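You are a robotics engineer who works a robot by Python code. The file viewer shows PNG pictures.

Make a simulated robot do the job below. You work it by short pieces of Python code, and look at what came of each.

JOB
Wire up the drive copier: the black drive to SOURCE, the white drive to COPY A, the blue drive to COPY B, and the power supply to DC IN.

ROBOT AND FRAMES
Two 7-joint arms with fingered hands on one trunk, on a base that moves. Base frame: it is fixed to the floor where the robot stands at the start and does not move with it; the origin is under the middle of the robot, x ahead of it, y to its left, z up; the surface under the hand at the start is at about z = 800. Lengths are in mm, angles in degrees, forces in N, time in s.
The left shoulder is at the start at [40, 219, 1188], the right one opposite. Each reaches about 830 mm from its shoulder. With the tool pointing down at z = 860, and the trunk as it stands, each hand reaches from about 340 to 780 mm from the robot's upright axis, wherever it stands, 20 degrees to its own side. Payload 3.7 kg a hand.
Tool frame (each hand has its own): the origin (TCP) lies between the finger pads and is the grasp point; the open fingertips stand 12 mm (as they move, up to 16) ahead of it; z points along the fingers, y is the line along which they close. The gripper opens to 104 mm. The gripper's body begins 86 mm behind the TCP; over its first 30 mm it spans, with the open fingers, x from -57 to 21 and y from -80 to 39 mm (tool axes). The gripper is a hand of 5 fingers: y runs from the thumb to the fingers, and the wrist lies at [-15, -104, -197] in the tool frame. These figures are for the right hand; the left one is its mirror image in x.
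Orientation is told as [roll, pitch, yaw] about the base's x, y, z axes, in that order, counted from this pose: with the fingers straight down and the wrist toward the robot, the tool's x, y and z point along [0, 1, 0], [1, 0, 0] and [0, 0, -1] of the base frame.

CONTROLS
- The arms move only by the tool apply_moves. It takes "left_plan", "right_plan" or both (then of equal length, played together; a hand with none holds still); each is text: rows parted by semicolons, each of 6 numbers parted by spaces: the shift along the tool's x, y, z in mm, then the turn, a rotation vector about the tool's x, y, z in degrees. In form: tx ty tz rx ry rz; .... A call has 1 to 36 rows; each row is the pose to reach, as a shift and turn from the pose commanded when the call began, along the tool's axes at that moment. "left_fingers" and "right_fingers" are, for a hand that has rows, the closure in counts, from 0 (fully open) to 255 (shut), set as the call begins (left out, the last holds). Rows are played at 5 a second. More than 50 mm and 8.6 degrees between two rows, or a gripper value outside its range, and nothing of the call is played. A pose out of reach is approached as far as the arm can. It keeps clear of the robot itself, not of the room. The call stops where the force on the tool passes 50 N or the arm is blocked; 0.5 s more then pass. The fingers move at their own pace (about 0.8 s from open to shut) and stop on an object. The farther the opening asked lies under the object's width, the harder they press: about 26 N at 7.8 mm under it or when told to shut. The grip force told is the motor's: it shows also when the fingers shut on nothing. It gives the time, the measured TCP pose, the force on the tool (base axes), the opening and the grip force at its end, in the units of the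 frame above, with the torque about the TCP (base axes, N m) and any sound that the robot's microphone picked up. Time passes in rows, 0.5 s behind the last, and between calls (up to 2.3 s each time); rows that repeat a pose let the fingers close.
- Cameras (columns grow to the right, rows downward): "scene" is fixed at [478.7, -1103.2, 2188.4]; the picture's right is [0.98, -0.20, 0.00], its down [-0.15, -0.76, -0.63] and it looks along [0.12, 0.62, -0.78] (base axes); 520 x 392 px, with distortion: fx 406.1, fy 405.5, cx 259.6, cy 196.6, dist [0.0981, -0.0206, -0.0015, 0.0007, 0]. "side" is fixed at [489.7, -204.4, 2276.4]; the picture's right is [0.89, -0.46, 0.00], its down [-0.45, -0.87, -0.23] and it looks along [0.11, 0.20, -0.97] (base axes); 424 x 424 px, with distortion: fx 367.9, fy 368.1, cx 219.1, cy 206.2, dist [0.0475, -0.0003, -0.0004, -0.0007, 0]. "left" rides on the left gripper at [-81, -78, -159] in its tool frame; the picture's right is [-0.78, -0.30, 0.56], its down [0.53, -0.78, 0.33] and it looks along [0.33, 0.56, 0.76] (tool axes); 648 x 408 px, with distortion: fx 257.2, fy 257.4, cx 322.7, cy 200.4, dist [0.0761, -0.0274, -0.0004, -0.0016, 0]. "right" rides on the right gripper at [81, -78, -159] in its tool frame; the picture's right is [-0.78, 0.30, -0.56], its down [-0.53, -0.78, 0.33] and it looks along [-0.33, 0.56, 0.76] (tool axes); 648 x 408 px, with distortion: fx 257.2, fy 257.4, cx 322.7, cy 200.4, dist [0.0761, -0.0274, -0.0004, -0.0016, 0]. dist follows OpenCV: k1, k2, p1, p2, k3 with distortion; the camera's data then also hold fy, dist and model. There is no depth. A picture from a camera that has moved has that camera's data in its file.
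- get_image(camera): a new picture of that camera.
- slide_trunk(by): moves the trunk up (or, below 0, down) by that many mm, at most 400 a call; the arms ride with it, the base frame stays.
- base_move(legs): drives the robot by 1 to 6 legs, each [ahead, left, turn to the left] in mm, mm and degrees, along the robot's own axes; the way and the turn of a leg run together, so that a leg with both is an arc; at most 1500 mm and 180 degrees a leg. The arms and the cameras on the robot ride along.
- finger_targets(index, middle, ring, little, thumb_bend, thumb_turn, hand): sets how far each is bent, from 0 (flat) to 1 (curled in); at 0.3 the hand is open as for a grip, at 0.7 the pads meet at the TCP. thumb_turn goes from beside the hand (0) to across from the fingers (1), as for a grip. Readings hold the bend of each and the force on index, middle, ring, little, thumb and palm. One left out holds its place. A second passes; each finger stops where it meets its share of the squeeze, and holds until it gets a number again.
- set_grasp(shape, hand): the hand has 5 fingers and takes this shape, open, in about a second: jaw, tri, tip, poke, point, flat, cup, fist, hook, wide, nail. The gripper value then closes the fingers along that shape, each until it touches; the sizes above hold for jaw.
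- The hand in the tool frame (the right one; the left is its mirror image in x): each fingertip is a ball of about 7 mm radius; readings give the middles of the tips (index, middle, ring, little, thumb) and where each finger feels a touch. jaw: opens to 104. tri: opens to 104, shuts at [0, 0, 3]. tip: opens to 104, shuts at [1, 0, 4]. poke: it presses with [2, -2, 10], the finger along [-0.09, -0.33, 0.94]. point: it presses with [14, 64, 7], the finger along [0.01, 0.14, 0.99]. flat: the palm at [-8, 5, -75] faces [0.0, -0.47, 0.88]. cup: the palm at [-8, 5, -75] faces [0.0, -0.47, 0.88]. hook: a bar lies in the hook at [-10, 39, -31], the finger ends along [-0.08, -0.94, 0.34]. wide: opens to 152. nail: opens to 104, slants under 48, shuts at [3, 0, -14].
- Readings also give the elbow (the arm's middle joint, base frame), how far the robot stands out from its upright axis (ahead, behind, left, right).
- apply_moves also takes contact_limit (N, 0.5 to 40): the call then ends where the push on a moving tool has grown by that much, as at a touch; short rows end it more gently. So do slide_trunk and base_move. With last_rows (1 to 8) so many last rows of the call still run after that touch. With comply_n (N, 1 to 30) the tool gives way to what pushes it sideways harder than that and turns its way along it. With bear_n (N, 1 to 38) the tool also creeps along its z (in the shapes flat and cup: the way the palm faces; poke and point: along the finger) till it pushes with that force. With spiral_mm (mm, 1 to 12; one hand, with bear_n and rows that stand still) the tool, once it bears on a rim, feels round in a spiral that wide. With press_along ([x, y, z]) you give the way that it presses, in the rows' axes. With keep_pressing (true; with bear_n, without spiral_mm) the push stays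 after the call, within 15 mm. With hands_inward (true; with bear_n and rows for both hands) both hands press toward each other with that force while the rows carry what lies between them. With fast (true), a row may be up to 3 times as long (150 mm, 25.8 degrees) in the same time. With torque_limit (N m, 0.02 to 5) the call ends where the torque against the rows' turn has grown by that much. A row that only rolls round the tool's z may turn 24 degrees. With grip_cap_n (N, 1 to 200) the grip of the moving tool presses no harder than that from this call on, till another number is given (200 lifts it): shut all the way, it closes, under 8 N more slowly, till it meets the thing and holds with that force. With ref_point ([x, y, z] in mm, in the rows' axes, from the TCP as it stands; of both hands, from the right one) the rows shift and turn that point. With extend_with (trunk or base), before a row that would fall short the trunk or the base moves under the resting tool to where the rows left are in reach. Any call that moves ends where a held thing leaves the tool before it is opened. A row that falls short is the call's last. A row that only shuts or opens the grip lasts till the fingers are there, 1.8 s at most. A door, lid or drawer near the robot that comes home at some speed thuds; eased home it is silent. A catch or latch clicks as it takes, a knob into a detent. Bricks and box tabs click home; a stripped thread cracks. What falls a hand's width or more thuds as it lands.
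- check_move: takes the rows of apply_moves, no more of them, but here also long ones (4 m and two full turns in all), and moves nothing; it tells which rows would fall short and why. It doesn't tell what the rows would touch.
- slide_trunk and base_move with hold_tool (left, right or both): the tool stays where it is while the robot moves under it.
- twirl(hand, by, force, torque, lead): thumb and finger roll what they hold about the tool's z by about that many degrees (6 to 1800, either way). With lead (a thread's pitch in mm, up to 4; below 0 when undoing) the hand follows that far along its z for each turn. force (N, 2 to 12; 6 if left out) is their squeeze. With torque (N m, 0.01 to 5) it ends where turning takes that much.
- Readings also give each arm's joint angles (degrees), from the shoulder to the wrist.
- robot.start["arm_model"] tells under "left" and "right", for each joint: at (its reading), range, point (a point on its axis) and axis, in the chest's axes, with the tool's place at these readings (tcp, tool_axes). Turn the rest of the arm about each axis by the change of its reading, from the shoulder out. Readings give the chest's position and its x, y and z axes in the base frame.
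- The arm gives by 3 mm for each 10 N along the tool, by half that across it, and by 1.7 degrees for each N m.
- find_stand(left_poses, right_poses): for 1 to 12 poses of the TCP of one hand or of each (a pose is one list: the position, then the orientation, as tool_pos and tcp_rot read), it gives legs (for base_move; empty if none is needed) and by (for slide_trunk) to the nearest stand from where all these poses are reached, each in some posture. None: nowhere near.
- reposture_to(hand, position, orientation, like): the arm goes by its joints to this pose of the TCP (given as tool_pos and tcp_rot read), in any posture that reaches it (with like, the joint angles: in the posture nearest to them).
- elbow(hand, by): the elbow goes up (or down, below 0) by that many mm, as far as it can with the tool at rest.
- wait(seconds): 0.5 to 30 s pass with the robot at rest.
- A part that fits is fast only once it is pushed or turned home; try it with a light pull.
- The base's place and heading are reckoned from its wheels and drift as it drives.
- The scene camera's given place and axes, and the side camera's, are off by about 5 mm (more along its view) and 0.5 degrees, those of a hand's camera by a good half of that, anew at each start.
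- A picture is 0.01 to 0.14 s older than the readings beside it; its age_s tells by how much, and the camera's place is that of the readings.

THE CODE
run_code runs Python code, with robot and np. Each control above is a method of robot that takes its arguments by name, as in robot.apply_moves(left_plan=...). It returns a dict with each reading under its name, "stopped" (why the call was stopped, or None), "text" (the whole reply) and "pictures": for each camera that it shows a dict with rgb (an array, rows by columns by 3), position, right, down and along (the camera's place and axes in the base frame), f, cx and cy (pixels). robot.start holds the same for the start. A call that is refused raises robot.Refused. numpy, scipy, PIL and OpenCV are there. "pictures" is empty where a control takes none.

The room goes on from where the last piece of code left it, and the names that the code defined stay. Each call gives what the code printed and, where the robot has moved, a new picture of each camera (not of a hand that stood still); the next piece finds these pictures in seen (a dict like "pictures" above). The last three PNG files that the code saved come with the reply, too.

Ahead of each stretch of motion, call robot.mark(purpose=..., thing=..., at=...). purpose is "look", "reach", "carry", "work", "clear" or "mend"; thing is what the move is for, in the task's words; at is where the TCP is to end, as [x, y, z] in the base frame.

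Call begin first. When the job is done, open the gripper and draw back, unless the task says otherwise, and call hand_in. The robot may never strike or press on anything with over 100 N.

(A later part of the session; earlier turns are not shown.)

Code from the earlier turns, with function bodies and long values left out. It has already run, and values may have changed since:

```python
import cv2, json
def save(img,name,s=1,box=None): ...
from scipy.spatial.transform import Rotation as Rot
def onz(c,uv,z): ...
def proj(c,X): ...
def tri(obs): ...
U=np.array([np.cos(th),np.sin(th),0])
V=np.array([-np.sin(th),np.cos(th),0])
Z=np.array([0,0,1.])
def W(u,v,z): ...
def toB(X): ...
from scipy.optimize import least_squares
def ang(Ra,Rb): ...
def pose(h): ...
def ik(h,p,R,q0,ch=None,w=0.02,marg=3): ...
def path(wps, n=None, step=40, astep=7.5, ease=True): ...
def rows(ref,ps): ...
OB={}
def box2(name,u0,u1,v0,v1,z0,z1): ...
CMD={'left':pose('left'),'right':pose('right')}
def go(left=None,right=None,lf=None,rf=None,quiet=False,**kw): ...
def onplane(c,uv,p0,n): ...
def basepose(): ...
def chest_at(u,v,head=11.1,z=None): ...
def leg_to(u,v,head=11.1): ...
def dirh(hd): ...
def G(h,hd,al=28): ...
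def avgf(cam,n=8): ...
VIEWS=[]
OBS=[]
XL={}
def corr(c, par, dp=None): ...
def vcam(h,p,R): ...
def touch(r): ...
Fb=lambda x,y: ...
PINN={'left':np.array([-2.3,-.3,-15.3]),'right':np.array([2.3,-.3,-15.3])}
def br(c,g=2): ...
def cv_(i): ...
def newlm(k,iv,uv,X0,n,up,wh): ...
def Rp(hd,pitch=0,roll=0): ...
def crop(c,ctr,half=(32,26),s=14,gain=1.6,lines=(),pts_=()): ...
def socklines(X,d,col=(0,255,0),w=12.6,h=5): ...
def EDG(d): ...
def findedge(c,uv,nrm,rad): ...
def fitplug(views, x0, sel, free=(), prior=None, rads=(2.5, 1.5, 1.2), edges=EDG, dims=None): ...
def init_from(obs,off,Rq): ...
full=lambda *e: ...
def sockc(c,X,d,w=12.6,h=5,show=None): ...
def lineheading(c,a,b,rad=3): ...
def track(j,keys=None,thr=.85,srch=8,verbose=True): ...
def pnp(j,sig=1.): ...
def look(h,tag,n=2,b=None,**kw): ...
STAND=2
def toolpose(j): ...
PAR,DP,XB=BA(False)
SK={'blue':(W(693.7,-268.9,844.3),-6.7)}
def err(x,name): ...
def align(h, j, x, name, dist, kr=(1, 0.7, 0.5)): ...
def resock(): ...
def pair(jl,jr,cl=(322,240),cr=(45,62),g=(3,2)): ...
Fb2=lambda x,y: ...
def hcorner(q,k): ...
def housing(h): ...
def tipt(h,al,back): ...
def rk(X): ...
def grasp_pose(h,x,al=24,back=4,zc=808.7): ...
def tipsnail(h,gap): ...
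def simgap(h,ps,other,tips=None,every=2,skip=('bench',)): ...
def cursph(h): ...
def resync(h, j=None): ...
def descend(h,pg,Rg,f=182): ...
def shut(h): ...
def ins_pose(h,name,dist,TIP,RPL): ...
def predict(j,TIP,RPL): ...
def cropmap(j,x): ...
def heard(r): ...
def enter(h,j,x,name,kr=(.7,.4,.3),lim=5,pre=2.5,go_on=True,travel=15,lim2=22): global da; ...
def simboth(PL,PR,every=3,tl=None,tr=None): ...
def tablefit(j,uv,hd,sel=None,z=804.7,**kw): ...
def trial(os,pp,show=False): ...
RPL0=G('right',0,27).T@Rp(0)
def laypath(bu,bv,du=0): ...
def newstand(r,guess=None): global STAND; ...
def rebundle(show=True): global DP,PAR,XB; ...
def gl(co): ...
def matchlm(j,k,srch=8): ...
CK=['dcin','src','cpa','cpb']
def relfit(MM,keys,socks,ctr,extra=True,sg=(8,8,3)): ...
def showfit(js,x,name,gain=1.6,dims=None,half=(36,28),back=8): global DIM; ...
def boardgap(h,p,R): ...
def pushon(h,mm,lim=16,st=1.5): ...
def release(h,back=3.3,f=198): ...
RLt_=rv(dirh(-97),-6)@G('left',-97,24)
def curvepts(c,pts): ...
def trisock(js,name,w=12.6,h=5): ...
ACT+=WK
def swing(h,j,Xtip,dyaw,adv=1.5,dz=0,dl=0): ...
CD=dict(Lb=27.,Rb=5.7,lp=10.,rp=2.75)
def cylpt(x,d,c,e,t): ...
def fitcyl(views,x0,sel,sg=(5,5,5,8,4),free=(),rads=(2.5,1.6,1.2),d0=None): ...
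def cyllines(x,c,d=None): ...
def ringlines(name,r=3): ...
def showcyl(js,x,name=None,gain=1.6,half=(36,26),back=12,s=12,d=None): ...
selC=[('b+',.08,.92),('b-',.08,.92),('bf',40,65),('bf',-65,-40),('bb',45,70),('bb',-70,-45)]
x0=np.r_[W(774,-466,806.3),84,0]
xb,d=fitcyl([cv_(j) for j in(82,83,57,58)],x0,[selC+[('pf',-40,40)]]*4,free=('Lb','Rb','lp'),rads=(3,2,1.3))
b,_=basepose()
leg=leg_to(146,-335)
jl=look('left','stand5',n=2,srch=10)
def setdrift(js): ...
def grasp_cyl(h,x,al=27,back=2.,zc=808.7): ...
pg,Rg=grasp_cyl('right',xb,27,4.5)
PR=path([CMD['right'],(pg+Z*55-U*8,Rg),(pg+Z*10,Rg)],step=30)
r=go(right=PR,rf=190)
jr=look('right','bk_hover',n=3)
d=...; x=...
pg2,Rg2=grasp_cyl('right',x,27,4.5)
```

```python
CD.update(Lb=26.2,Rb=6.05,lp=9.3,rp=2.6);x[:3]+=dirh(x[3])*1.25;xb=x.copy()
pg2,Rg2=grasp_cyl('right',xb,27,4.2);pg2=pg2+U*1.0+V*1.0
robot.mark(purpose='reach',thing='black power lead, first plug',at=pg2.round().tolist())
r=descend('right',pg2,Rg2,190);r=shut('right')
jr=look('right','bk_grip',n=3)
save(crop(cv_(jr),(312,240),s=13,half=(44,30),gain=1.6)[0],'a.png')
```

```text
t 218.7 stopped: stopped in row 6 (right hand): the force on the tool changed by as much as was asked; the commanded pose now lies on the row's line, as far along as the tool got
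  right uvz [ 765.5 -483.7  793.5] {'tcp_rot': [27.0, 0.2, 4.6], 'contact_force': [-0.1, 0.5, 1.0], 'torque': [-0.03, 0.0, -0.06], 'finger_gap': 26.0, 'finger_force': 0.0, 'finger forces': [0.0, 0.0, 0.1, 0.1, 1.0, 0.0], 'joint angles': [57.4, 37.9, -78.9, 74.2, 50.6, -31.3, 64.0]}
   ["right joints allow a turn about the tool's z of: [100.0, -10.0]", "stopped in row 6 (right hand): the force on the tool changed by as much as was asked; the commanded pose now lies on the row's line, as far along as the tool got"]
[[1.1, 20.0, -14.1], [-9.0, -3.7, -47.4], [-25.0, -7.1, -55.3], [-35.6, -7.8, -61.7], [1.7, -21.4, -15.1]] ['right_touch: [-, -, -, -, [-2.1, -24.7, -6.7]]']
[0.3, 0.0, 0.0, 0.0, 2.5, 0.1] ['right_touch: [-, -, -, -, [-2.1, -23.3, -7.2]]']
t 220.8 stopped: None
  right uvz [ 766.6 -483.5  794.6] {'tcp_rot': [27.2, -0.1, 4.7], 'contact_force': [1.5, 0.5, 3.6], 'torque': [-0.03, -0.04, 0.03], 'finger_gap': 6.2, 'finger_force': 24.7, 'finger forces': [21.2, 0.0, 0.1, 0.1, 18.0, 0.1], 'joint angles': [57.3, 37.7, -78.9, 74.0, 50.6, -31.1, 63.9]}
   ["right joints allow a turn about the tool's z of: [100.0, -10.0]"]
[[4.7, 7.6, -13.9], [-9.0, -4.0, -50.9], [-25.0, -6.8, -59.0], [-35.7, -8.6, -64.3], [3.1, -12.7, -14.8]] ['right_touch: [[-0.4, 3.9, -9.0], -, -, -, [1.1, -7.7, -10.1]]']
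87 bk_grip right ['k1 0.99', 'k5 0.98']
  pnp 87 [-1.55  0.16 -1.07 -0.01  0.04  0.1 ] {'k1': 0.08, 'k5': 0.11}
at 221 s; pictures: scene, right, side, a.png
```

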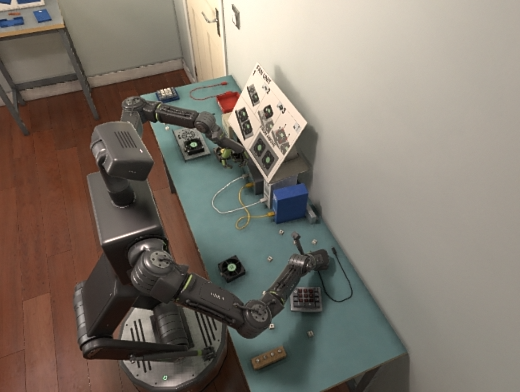

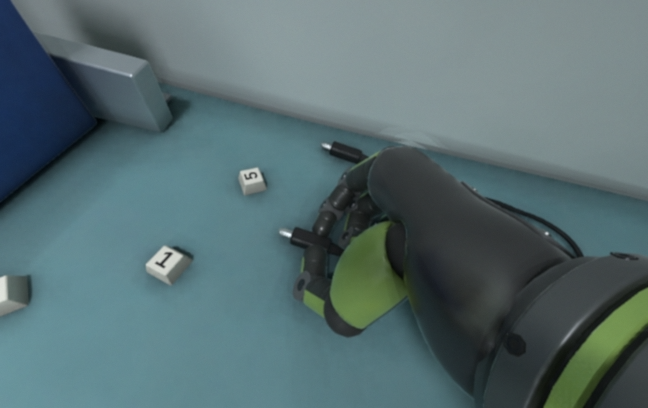

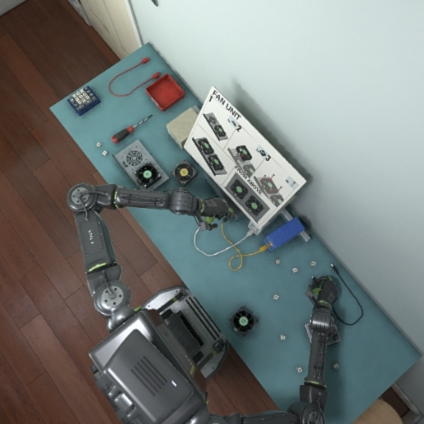

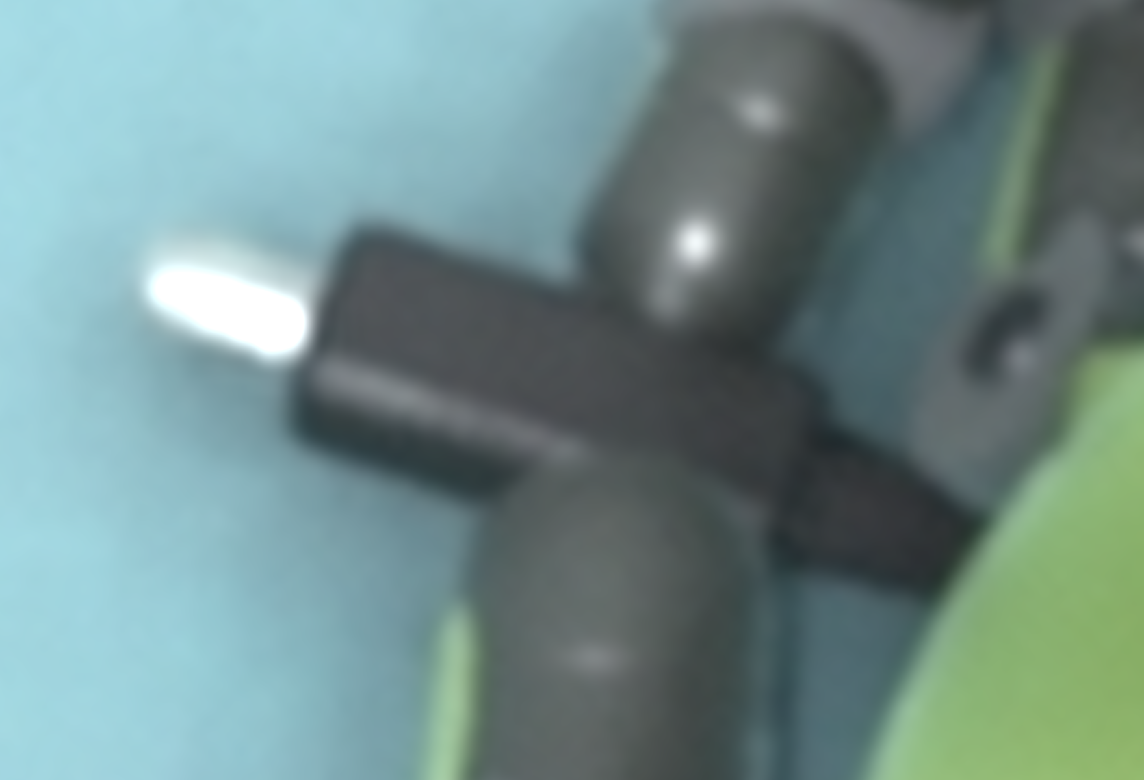

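```python
selG=[('b+',.65,.92),('b-',.6,.92),('bf',40,65),('bf',-65,-40)]
x0=xb.copy();x0[:3]-=U*1.5
x,d=fitcyl([cv_(jr)],x0,[selG+[('b-',.02,.1)]],sg=(3,3,.2,5,.3),rads=(3,2,1.3))
pt,Rt_=toolpose(jr);TIP=Rt_.T@(x[:3]-pt);RPL=Rt_.T@Rp(*x[3:6]);print(TIP,Rot.from_matrix(RPL0.T@RPL).as_euler('ZYX',degrees=True))
showcyl([jr],x,None,1.6,half=(40,24),back=18)
save(np.hstack([crop(cv_(56),(52,45),s=9,half=(52,45),gain=1.1)[0],crop(cv_(46),(275,135),s=6,half=(75,67),gain=1.2)[0][:810].copy() if False else cv2.resize(crop(cv_(46),(275,135),s=6,half=(75,67),gain=1.2)[0],(906,810))]),'d.png')
qr=np.array([40,3,-29,59,-23,-94,127.])
for bu,bv in((50,425),(50,480),(90,480)):
    ch=chest_at(bu,bv)
    for P_ in((600,70),(500,70)):
        o=[]
        for hd in(0,-20,-35,-50,-65):
            q,e,pts=ik('right',W(*P_,794),G('right',hd,27),qr,ch);o.append((hd,round(e),int(q[5]),int(q[6]),int(q[3])))
        print(bu,bv,P_,o)
    print('   dcin',ik('right',W(660,81,833),G('right',-3,27),qr,ch)[:2])
```

```text
tip [ 771.74 -469.33  805.54] hp [84.33 -0.06] {} sd [0.26 0.15 0.2  0.89 0.3 ] 
  res {'0b+': 0.14, '0b-': -0.1, '0bf': 0.01}
[28.3 -2.2 -0.6] [0.9 0.1 0.1]
50 425 (600, 70) [(0, 0, -89, 114, 87), (-20, 0, -100, 126, 76), (-35, 0, -106, 137, 64), (-50, 0, -109, 149, 48), (-65, 0, -106, 165, 21)]
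50 425 (500, 70) [(0, 0, -95, 117, 109), (-20, 0, -108, 125, 101), (-35, 0, -111, 127, 93), (-50, 0, -111, 130, 83), (-65, 0, -111, 138, 72)]
   dcin (array([ 36.2,  18. , -23.7,  74.3, -15. , -91.1, 113.5]), np.float64(0.005217618263815051))
50 480 (600, 70) [(0, 0, -84, 112, 85), (-20, 0, -95, 124, 75), (-35, 0, -102, 134, 63), (-50, 0, -105, 146, 47), (-65, 0, -100, 162, 16)]
50 480 (500, 70) [(0, 0, -89, 114, 107), (-20, 0, -103, 123, 100), (-35, 0, -111, 130, 92), (-50, 0, -111, 130, 82), (-65, 0, -111, 137, 71)]
   dcin (array([ 35.8,  23. , -20.7,  72.7, -11.4, -86.4, 110.5]), np.float64(0.006152277576495405))
90 480 (600, 70) [(0, 0, -86, 113, 94), (-20, 0, -99, 123, 86), (-35, 0, -106, 132, 76), (-50, 0, -111, 143, 64), (-65, 0, -111, 151, 48)]
90 480 (500, 70) [(0, 0, -89, 114, 114), (-20, 0, -104, 122, 108), (-35, 0, -111, 127, 101), (-50, 0, -111, 126, 92), (-65, 0, -111, 131, 83)]
   dcin (array([ 28.3,  26. , -18.9,  84.5, -10.7, -91. , 110.7]), np.float64(0.007808821651261254))
at 221 s; pictures: a.png, d.png
```

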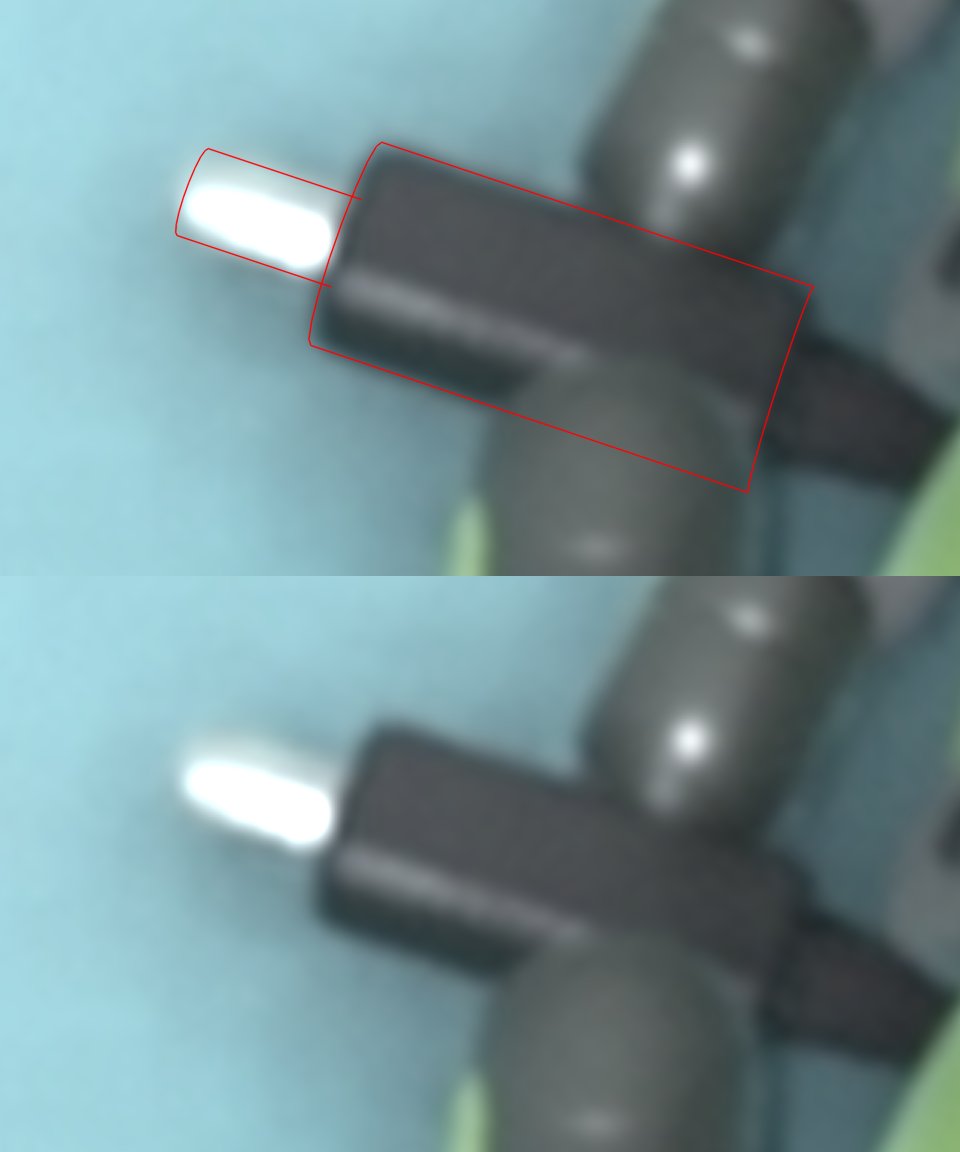

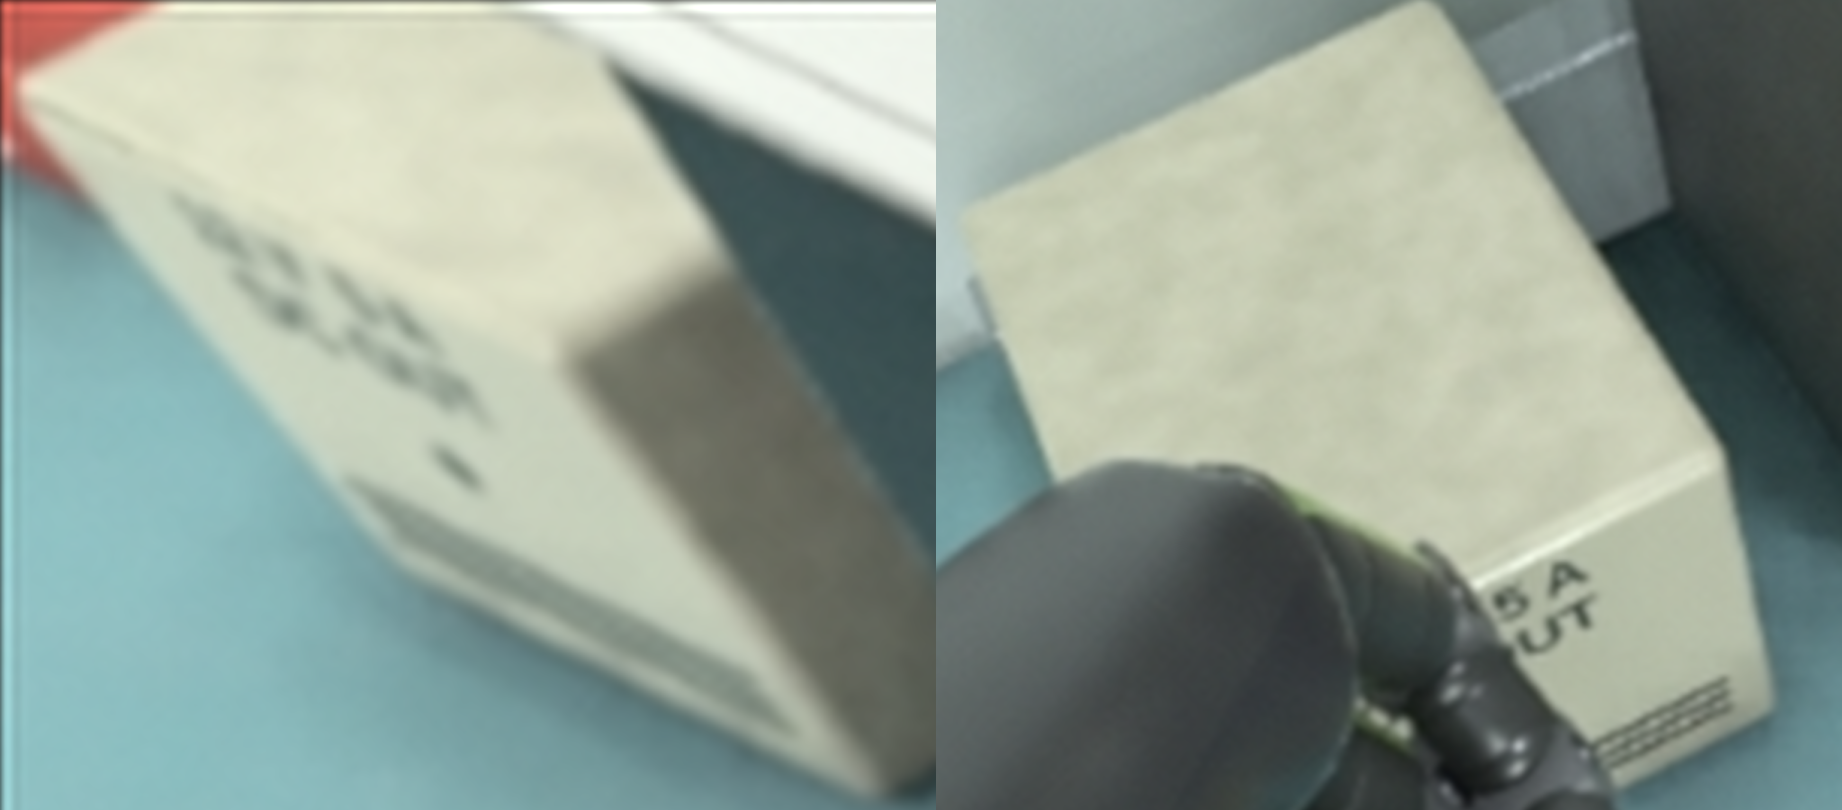

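```python
A,e1=tri([(cv_(56),(62.8,38.4)),(cv_(46),(329.3,142))]);B,e2=tri([(cv_(56),(97.3,87.8)),(cv_(46),(337.9,184.2))]);print(toB(A),e1,toB(B),e2)
zt=A[2]+1.5;c46=cv_(46)
print('rear',toB(onz(c46,(281.3,67.5),zt)),toB(onz(c46,(204.3,102.6),zt)),'front left',toB(onz(cv_(56),(1.7,9.5),zt)))
h1=lineheading(c46,onz(c46,(285,73),zt),onz(c46,(326,135),zt),2);h2=lineheading(c46,onz(c46,(210,100),zt),onz(c46,(275,70),zt),2);print(h1,h2)
hp=(h1[0]%360-180+h2[0]+90)/2;print(hp)
Xp=onplane(cv_(56),(50.3,51.3),(A+B)/2,dirh(hp));print(toB(Xp));SK['psu']=(Xp,hp)
p_,R_=CMD['right']
wp=[(p_+Z*16,R_),(W(764,-503,865),G('right',83,31)),(W(760,-555,950),G('right',82,42)),(W(762,-605,1060),G('right',80,55)),(W(775,-622,1180),G('right',80,67)),(W(780,-605,1300),G('right',80,78)),(W(755,-600,1400),G('right',82,86)),(W(650,-625,1425),G('right',90,90)),(W(545,-660,1425),G('right',98,90))]
PEEL=[(p_+Z*7,R_),(p_+Z*16,R_)]+path(wp,step=32,astep=7);print(len(PEEL))
tr=tipsnail('right',6);simgap('right',PEEL,cursph('left'),tr,3)
print(robot.check_move(right_plan=rows(CMD['right'],PEEL))['text'][:100])
```

```text
[693.7 262.6 883.9] [0.4 0.4] [692.  263.9 804.3] [0.1 0.1]
rear [817.6 264.  885.4] [818.1 360.2 885.4] front left [691.6 358.6 885.4]
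(np.float64(-179.49552676132183), array([753.9, 262.8, 885.4]), np.float64(0.2559505527854236)) (np.float64(-89.64829396658237), array([819.4, 312.5, 885.4]), np.float64(0.251749457849455))
0.4280896360479005
[692.4 317.8 841.1]
32
r 0 [ 767. -484.  802.] [ 58.  38. -79.  74.  52. -31.  63.] err0 ('keypad', np.float64(54.8), 0) other 348
r 3 [ 765. -499.  855.] [ 61.  43. -77.  80.  59. -34.  61.] err0 ('keypad', np.float64(73.7), 26) other 372
r 6 [ 761. -543.  930.] [ 63.  53. -72.  84.  79. -33.  49.] err0 ('keypad', np.float64(93.8), 26) other 437
r 9 [ 760. -586. 1008.] [ 64.  60. -64.  84.  98. -36.  37.] err0 ('wall', np.float64(97.8), 11) other 441
r 12 [ 765. -611. 1090.] [ 67.  61. -57.  80. 110. -42.  33.] err0 ('wall', np.float64(94.4), 11) other 442
r 15 [ 775. -622. 1177.] [ 73.  59. -52.  74. 116. -49.  34.] err0 ('wall', np.float64(85.7), 11) other 441
r 18 [ 779. -609. 1264.] [ 81.  56. -51.  70. 117. -51.  42.] err0 ('wall', np.float64(82.2), 11) other 439
r 21 [ 772. -603. 1358.] [ 90.  52. -50.  65. 118. -55.  48.] err0 ('wall', np.float64(88.0), 11) other 437
r 24 [ 730. -603. 1412.] [ 93.  54. -47.  68. 121. -58.  54.] err0 ('wall', np.float64(125.5), 11) other 438
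r 27 [ 638. -628. 1425.] [ 88.  66. -41.  79. 133. -62.  55.] err0 ('wall', np.float64(209.9), 3) other 445
r 30 [ 559. -655. 1425.] [ 84.  76. -36.  84. 146. -68.  52.] err0 ('wall', np.float64(281.6), 3) other 449
r 31 [ 545. -660. 1425.] [ 83.  78. -35.  84. 148. -69.  52.] err0 ('wall', np.float64(294.2), 3) other 450
every row is in reach
right fingertips at the last pose, as now bent (base frame): [[674.0, -551.0,
at 221 s; pictures: scene, side
```

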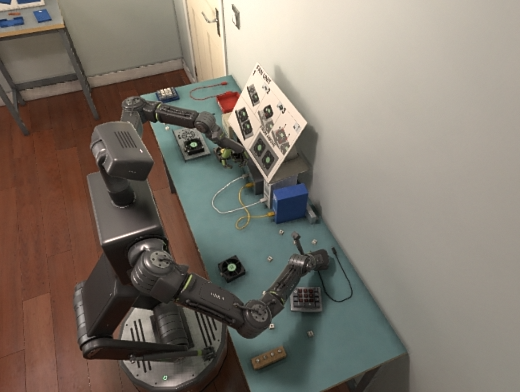

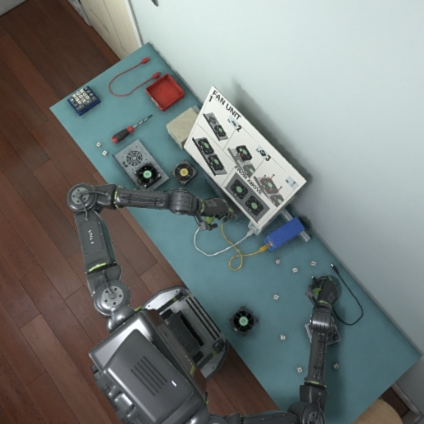

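```python
k=24
robot.mark(purpose='carry',thing='black power lead, first plug to the power supply',at=PEEL[k-1][0].round().tolist())
r=go(right=PEEL[:k]);print(r['right_fingertips'],touch(r),heard(r))
sc=avgf('scene',1);sd=avgf('side',1);save(sc['rgb'],'a.png',5,box=(250,190,420,370));save(sd['rgb'],'d.png',5,box=(260,230,424,400))
```

```text
t 226.9 stopped: None
  right uvz [ 750.7 -596.6 1398.9] {'tcp_rot': [86.2, 0.2, 3.2], 'contact_force': [0.4, 0.9, 0.5], 'torque': [0.0, -0.01, 0.02], 'finger_gap': 5.9, 'finger_force': 11.5, 'finger forces': [9.2, 0.1, 0.1, 0.1, 9.2, 0.1], 'joint angles': [94.6, 53.4, -50.7, 67.4, 119.6, -54.5, 54.3]}
   ["right joints allow a turn about the tool's z of: [60.0, -80.0]"]
[[4.4, 7.4, -13.5], [-7.6, -2.8, -58.5], [-26.4, -4.0, -66.4], [-37.4, -5.1, -70.4], [3.1, -12.7, -14.8]] ['right_touch: [[1.4, 4.3, -11.1], -, -, -, [1.8, -6.4, -12.0]]'] []
at 229 s; pictures: scene, right, side, a.png, d.png
```

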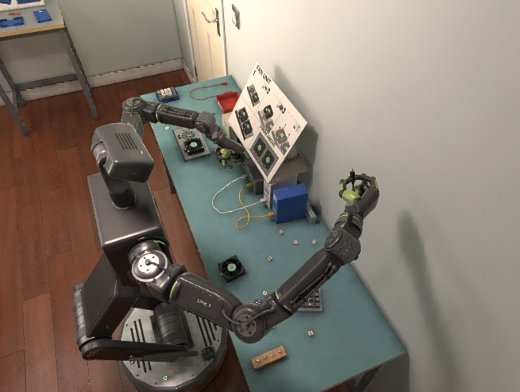

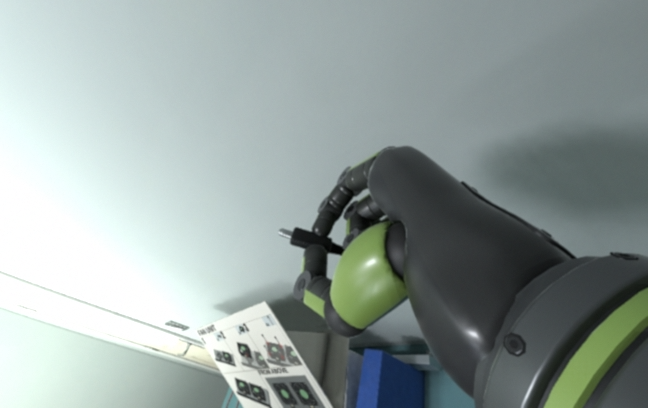

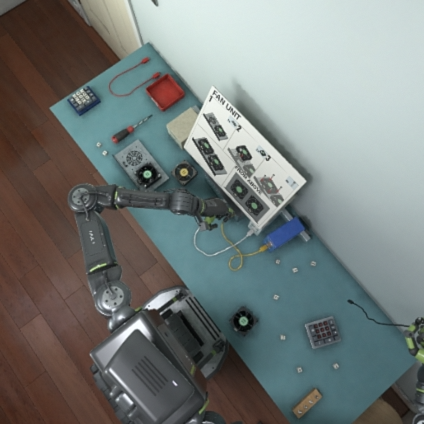

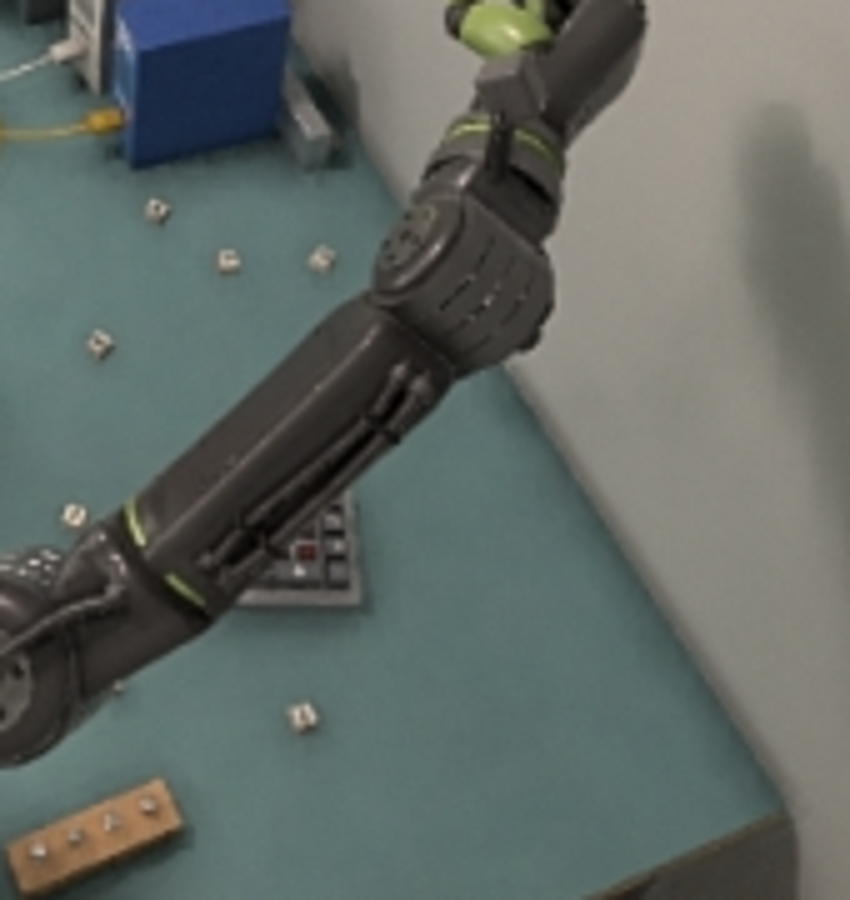

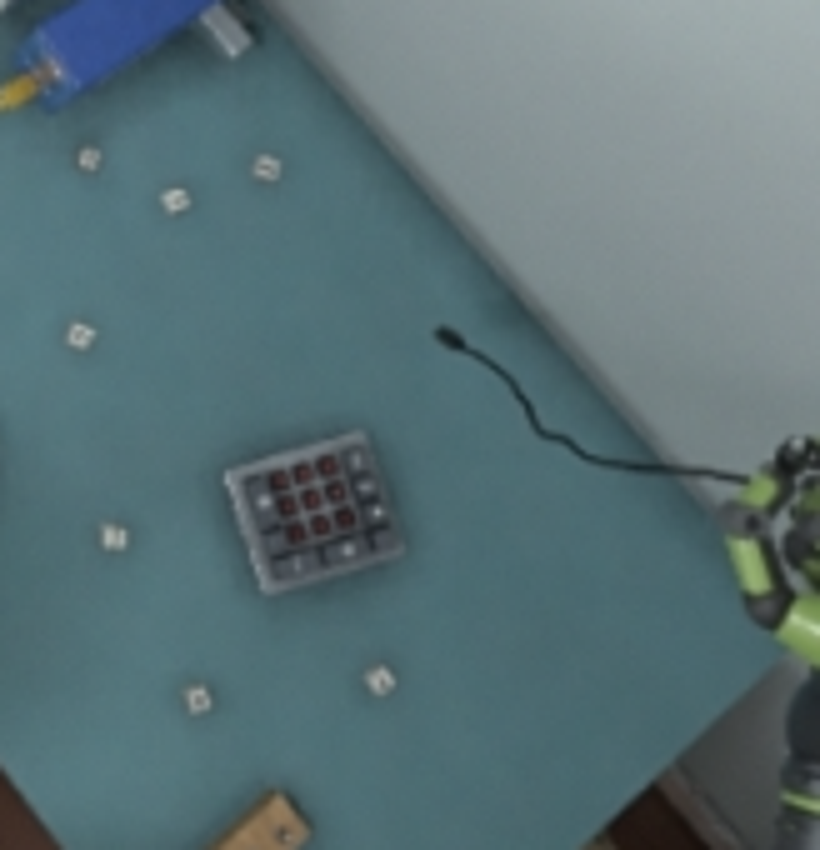

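```python
b,_=basepose();tgt=W(50,445,0)
robot.mark(purpose='carry',thing='black power lead, first plug to the power supply',at=(PEEL[-1][0]+tgt-b).round().tolist())
r=go(right=PEEL[k:],quiet=True)
r=robot.base_move(legs=[leg_to(50,445)]);newstand(r,[3,0,-.1])
print(r['right_finger forces'],r['right_finger_gap'],toB(pose('right')[0]),toB(pose('left')[0]))
jl=look('left','stand6',n=1,srch=16,keys=ACT+CK[:2])
save(br(cv_(jl),1.3),'a.png',1.8)
fr=[robot.get_image(camera='side')['pictures']['side'] for i in range(2)];save(np.hstack([f['rgb'][60:280,40:260] for f in fr]),'d.png',4)
```

```text
stand 6 [ 63.  434.3   0. ] [-21.8, 438.3, 10.5] None []
[9.9, 0.0, 0.0, 0.1, 10.0, 0.1] 5.8 [ 450.7  103.9 1422.8] [ 501.7  653.3 1002.7]
88 stand6 left ['ofan 0.97', 'dcin 0.94']
  pnp 88 [ 1.15  1.01 -0.18  0.4  -0.13  0.29] {'ofan': 0.25, 'dcin': 0.13}
at 241 s; pictures: scene, right, left, side, a.png, d.png
```

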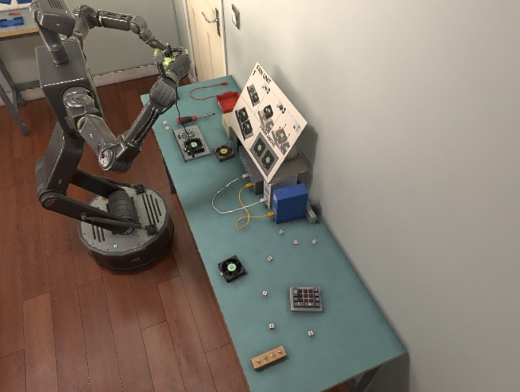

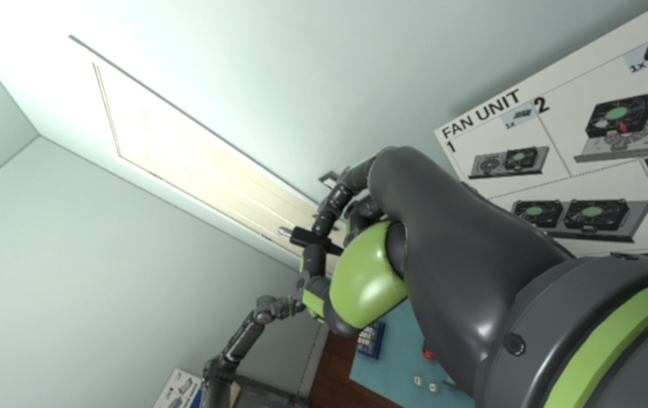

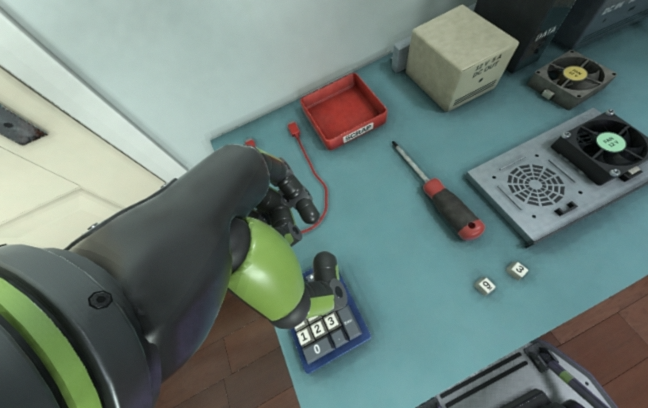

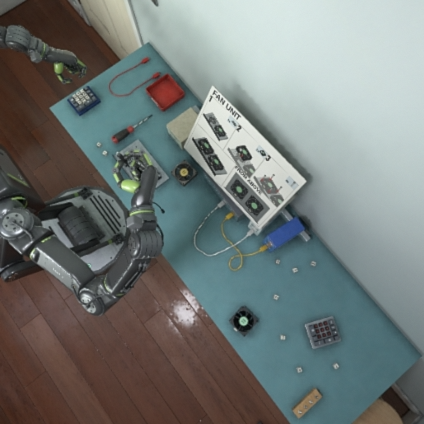

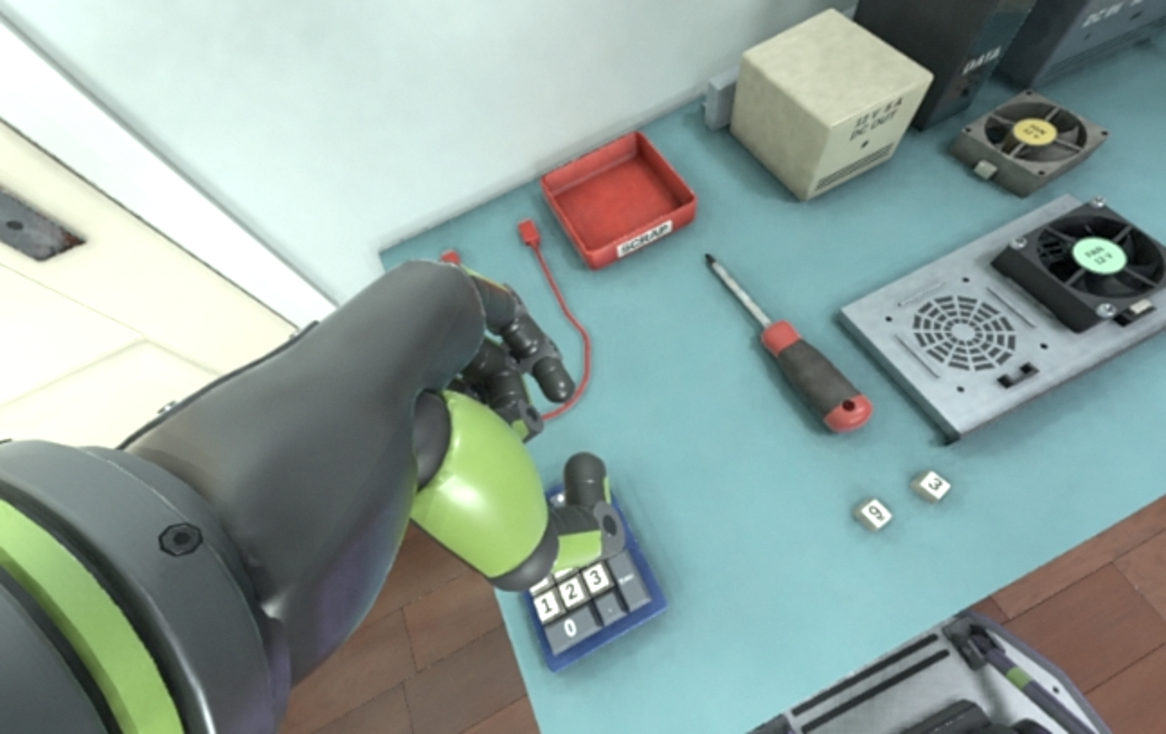

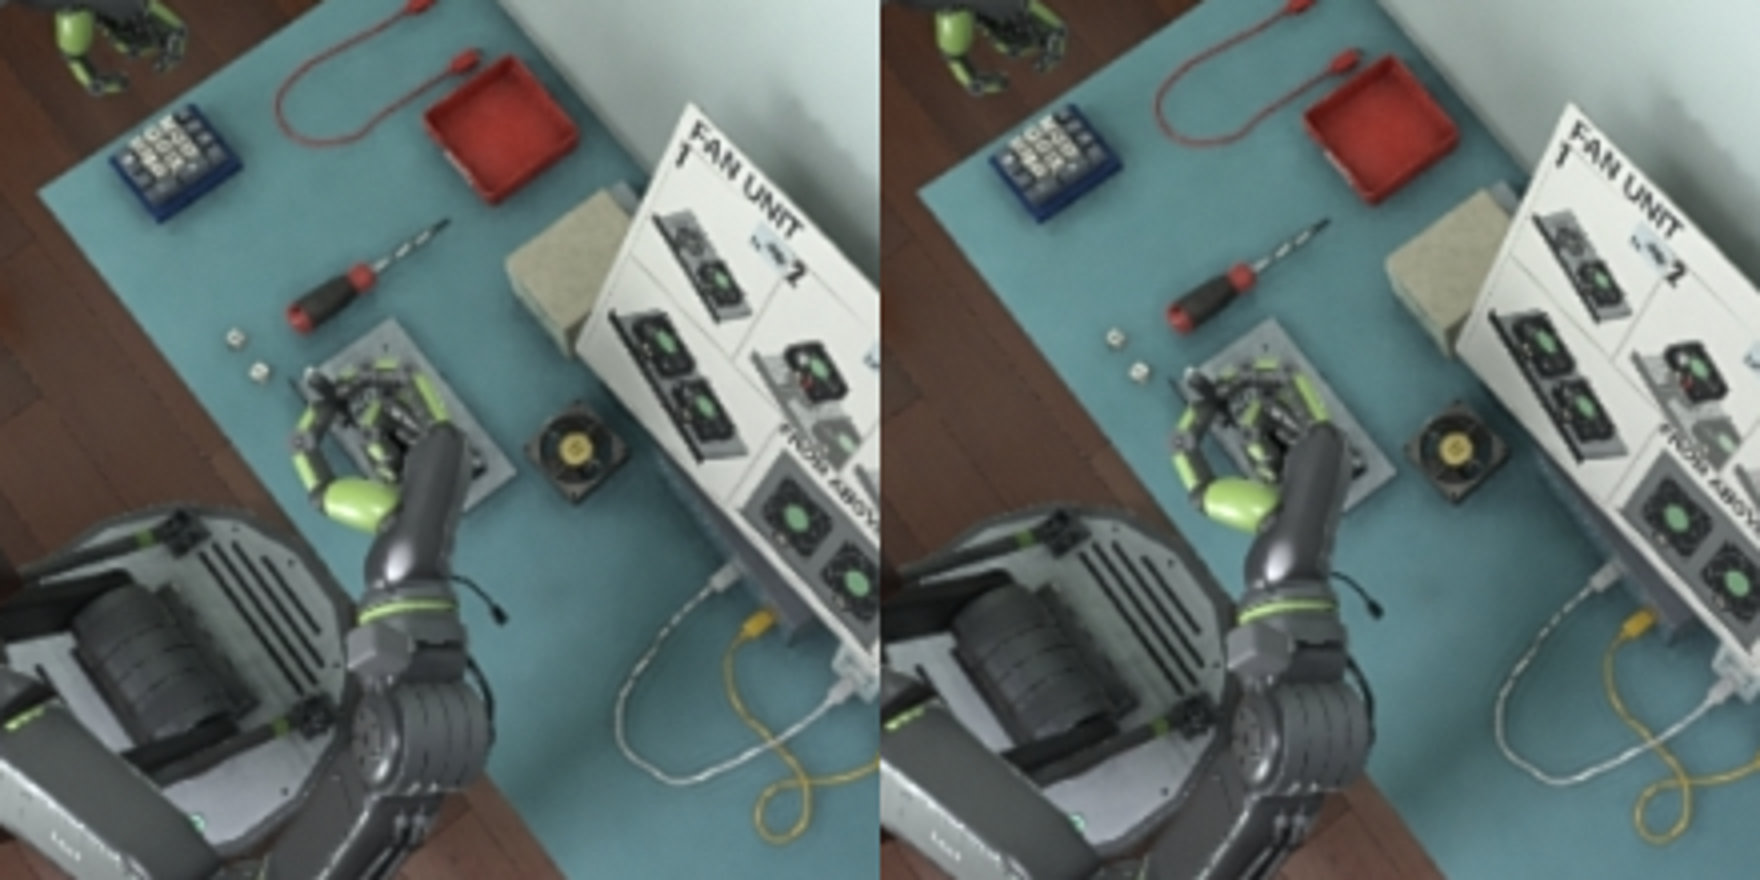

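```python
sc=avgf('scene',1);sd=avgf('side',1);save(sc['rgb'],'d.png',7,box=(150,90,250,190))
# landmarks on this side of the bench, from stand-3 pictures
Xf,e=tri([(cv_(45),(360.5,243.5)),(cv_(46),(450,337.5))]);print('plate fan',toB(Xf),e)
newlm('pfan',46,(450,337.5),Xf,Z,U,(36,36))
Xd,e=tri([(cv_(45),(336,121)),(cv_(46),(387,122))]);print('black DATA',toB(Xd),e)
newlm('kdata',46,(387,122),Xd,-dirh(0),Z,(42,30))
Xg,e=tri([(cv_(45),(304,271)),(cv_(46),(335,392))]);print('grille',toB(Xg),e)
for j in(45,55,56,49): track(j,keys=['pfan','kdata'],srch=8,thr=.8)
track(88,keys=['pfan','kdata'],srch=16,thr=.8)
ACT+=['pfan','kdata']
setdrift([88])
newlm('plabel',88,(487.5,66),SK['psu'][0],-dirh(.4),Z,(56,30));print(toB(XB['plabel']));track(56,keys=['plabel'],srch=12,thr=.7)
Xp,e=tri([(cv_(56),(50.3,51.3)),(cv_(88),(480.3,79.7))]);print('psu socket',toB(Xp),e)
```

```text
plate fan [508.4 255.9 839.7] [0. 0.]
black DATA [700.1 194.5 862.4] [0.2 0.2]
grille [512.5 346.9 837. ] [5.9 5.9]
45 stand3 left ['pfan 0.99', 'kdata 0.97']
55 after_cpa left ['pfan 0.61-', 'kdata 0.96']
56 after_cpa right ['kdata 0.91']
49 cpa_2 left ['pfan 1.00', 'kdata 1.00']
88 stand6 left ['pfan 0.99', 'kdata 0.93']
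drift [6.6 4.6 0. ] {88: array([ 0. ,  0. , -0.3,  0.1,  0.1,  0. ])}
[692.5 305.5 864.8]
56 after_cpa right ['plabel 0.86']
psu socket [689.8 311.7 845.1] [0.3 0.3]
at 242 s; pictures: d.png
```

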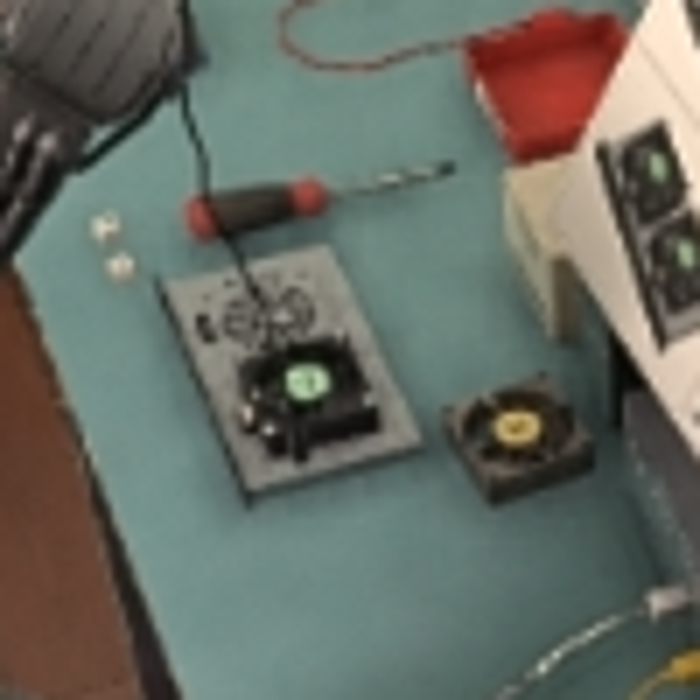

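```python
SK['psu']=(Xp,.4);XB['plabel']=onplane(cv_(88),(487.5,66),Xp,dirh(.4));XL['plabel']=XB['plabel'];ACT+=['plabel']
X,e=tri([(sc,(192.4,155)),(sd,(164.5,214.5))]);print('hanging',toB(X),e)
box2('psu',690,818,262,361,802,886);box2('plate',443,570,190,430,802,822);box2('pfan',466,550,214,298,802,841);box2('driver',465,690,468,505,802,832);box2('bkeypad',435,548,665,770,802,836)
for k_ in('yarch',): OB.pop(k_,None)
pi_,Ri_=ins_pose('right','psu',8,TIP,RPL)
wp=[CMD['right'],(W(510,100,1385),G('right',97,86)),(W(552,100,1310),G('right',93,78)),(W(540,135,1215),G('right',85,62)),(W(510,190,1115),G('right',70,45)),(W(525,265,1015),G('right',45,34)),(W(580,312,930),G('right',16,28)),(pi_-dirh(0)*22+Z*14,Ri_),(pi_,Ri_)]
PR=path(wp,step=30,astep=7);print(len(PR))
po=W(600,650,897)
PL=path([CMD['left'],(W(565,652,955),RLt_),(po,RLt_)],n=len(PR))
simboth(PL,PR,every=3,tl=tipsnail('left',23),tr=tr)
print(proj(vcam('left',po,RLt_),rk(Xp)))
print(robot.check_move(right_plan=rows(CMD['right'],PR),left_plan=rows(CMD['left'],PL))['text'][:300])
```

```text
hanging [457.2  40.7 987.8] [0.6 0.6]
29
r 0 [ 466.  103. 1416.] [ 83.  76. -35.  83. 145. -70.  51.] err0 ('board', np.float64(339.7), 3) other None
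r 3 [ 527.   99. 1365.] [ 82.  69. -38.  75. 139. -72.  42.] err0 ('board', np.float64(265.8), 3) other None
r 6 [ 552.  104. 1290.] [ 75.  72. -41.  81. 134. -66.  36.] err0 ('board', np.float64(218.3), 3) other None
r 9 [ 540.  135. 1215.] [ 69.  81. -46. 100. 123. -53.  41.] err0 ('board', np.float64(207.2), 3) other None
r 12 [ 514.  172. 1146.] [ 66.  87. -50. 122.  92. -45.  70.] err0 ('board', np.float64(211.8), 21) other None
r 15 [ 515.  215. 1079.] [ 64.  75. -54. 135.  55. -65. 105.] err0 ('board', np.float64(186.8), 17) other None
r 18 [ 525.  264. 1016.] [ 64.  52. -65. 135.  33. -96. 126.] err0 ('board', np.float64(155.9), 14) other None
r 21 [556. 303. 963.] [  68.   32.  -78.  119.   28. -112.  143.] err0 ('pfan', np.float64(118.5), 25) other None
r 24 [594. 311. 901.] [  71.   21.  -88.   97.   32. -111.  158.] err0 ('pfan', np.float64(59.1), 25) other None
r 27 [637. 306. 838.] [  67.   12.  -89.   73.   31. -104.  160.] err0 ('plate', np.float64(18.8), 25) other None
r 28 [649. 306. 832.] [  67.   10.  -89.   68.   30. -101.  159.] err0 ('plate', np.float64(21.8), 25) other None
l 0 [ 505.  653. 1001.] [ 71.  73. -69. 119.  82. -57.  48.] err0 ('bkeypad', np.float64(164.9), 21) other 449
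l 3 [519. 653. 993.] [ 71.  71. -70. 115.  82. -57.  47.] err0 ('bkeypad', np.float64(156.9), 21) other 445
l 6 [533. 653. 984.] [ 70.  69. -70. 112.  81. -56.  46.] err0 ('bkeypad', np.float64(148.0), 21) other 446
l 9 [545. 653. 974.] [ 70.  67. -71. 109.  81. -55.  44.] err0 ('bkeypad', np.float64(139.0), 21) other 448
l 12 [556. 652. 964.] [ 69.  65. -72. 106.  81. -54.  43.] err0 ('bkeypad', np.float64(130.3), 21) other 448
l 15 [567. 652. 953.] [ 69.  63. -72. 104.  80. -53.  42.] err0 ('bkeypad', np.float64(122.0), 21) other 414
l 18 [576. 651. 941.] [ 68.  62. -73. 101.  80. -52.  40.] err0 ('bkeypad', np.float64(113.2), 28) other 311
l 21 [585. 651. 928.] [ 67.  60. -73.  98.  80. -50.  39.] err0 ('bkeypad', np.float64(101.5), 28) other 235
l 24 [593. 651. 914.] [ 66.  58. -74.  96.  79. -49.  38.] err0 ('bkeypad', np.float64(89.7), 28) other 192
l 27 [599. 650. 900.] [ 65.  57. -74.  93.  79. -47.  36.] err0 ('bkeypad', np.float64(78.7), 28) other 182
l 28 [600. 650. 897.] [ 65.  57. -74.  93.  79. -47.  36.] err0 ('bkeypad', np.float64(76.8), 28) other 183
[577.5  54.6]
every row is in reach
left fingertips at the last pose, as now bent (base frame): [[484.0, 760.0, 906.0], [462.0, 782.0, 935.0], [458.0, 800.0, 936.0], [456.0, 813.0, 938.0], [445.0, 758.0, 912.0]]
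right fingertips at the last pose, as now bent (base frame): [[580.0, 420.0, 848.0], [546.0, 423.0, 88
at 242 s; pictures: scene, side
```

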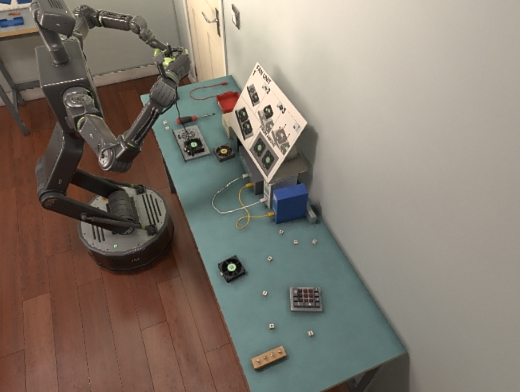

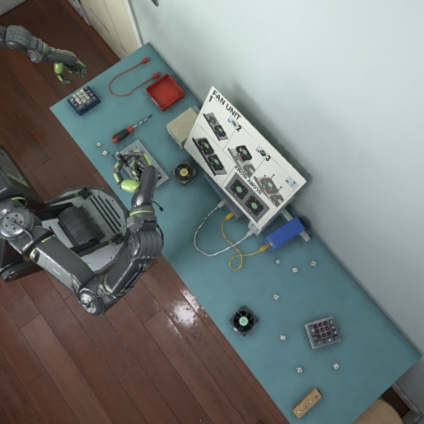

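```python
s0=CMD['right'];a1=(W(578,128,1275),G('right',93,76))
P1=path([s0,a1],n=7,ease=False)
wp=[a1,(W(566,138,1215),G('right',87,64)),(W(515,185,1120),G('right',72,46)),(W(522,262,1020),G('right',46,34)),(W(580,310,930),G('right',16,28)),(pi_-dirh(0)*22+Z*14,Ri_),(pi_,Ri_)]
PR=P1+path(wp,step=30,astep=7);print(len(PR))
PL=path([CMD['left'],(W(565,652,955),RLt_),(po,RLt_)],n=len(PR))
print(robot.check_move(right_plan=rows(CMD['right'],PR),left_plan=rows(CMD['left'],PL))['text'][:30])
k=[i for i,(p,R) in enumerate(PR) if p[2]<1035][0]+1
robot.mark(purpose='carry',thing='black power lead, first plug to the power supply',at=PR[k-1][0].round().tolist())
r=go(left=PL[:k],right=PR[:k])
sc=avgf('scene',1);sd=avgf('side',1);save(sc['rgb'],'a.png',7,box=(150,100,280,220));save(sd['rgb'],'d.png',6,box=(100,120,250,270))
```

```text
28
every row is in reach
left fin
t 247.1 stopped: None
  left uvz [577.  654.7 940.6] {'tcp_rot': [-24.2, 5.8, 4.0], 'contact_force': [-0.5, 0.1, 0.3], 'torque': [0.02, 0.01, 0.0], 'finger_gap': 23.3, 'finger_force': 0.0, 'finger forces': [0.1, 0.1, 0.1, 0.1, 0.0, 0.0], 'joint angles': [66.9, 62.3, -71.4, 101.9, 79.7, -52.0, 40.5]}
  right uvz [ 523.1  259.7 1025.8] {'tcp_rot': [34.6, 0.0, -31.0], 'contact_force': [0.0, -0.8, -0.6], 'torque': [0.03, 0.02, -0.04], 'finger_gap': 5.8, 'finger_force': 12.2, 'finger forces': [10.3, 0.0, 0.0, 0.0, 10.4, 0.0], 'joint angles': [66.7, 55.6, -65.4, 136.7, 36.1, -92.5, 124.2]}
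   ["left joints allow a turn about the tool's z of: [120.0, -160.0]", "right joints allow a turn about the tool's z of: [60.0, -70.0]"]
at 247 s; pictures: scene, right, left, side, a.png, d.png
```

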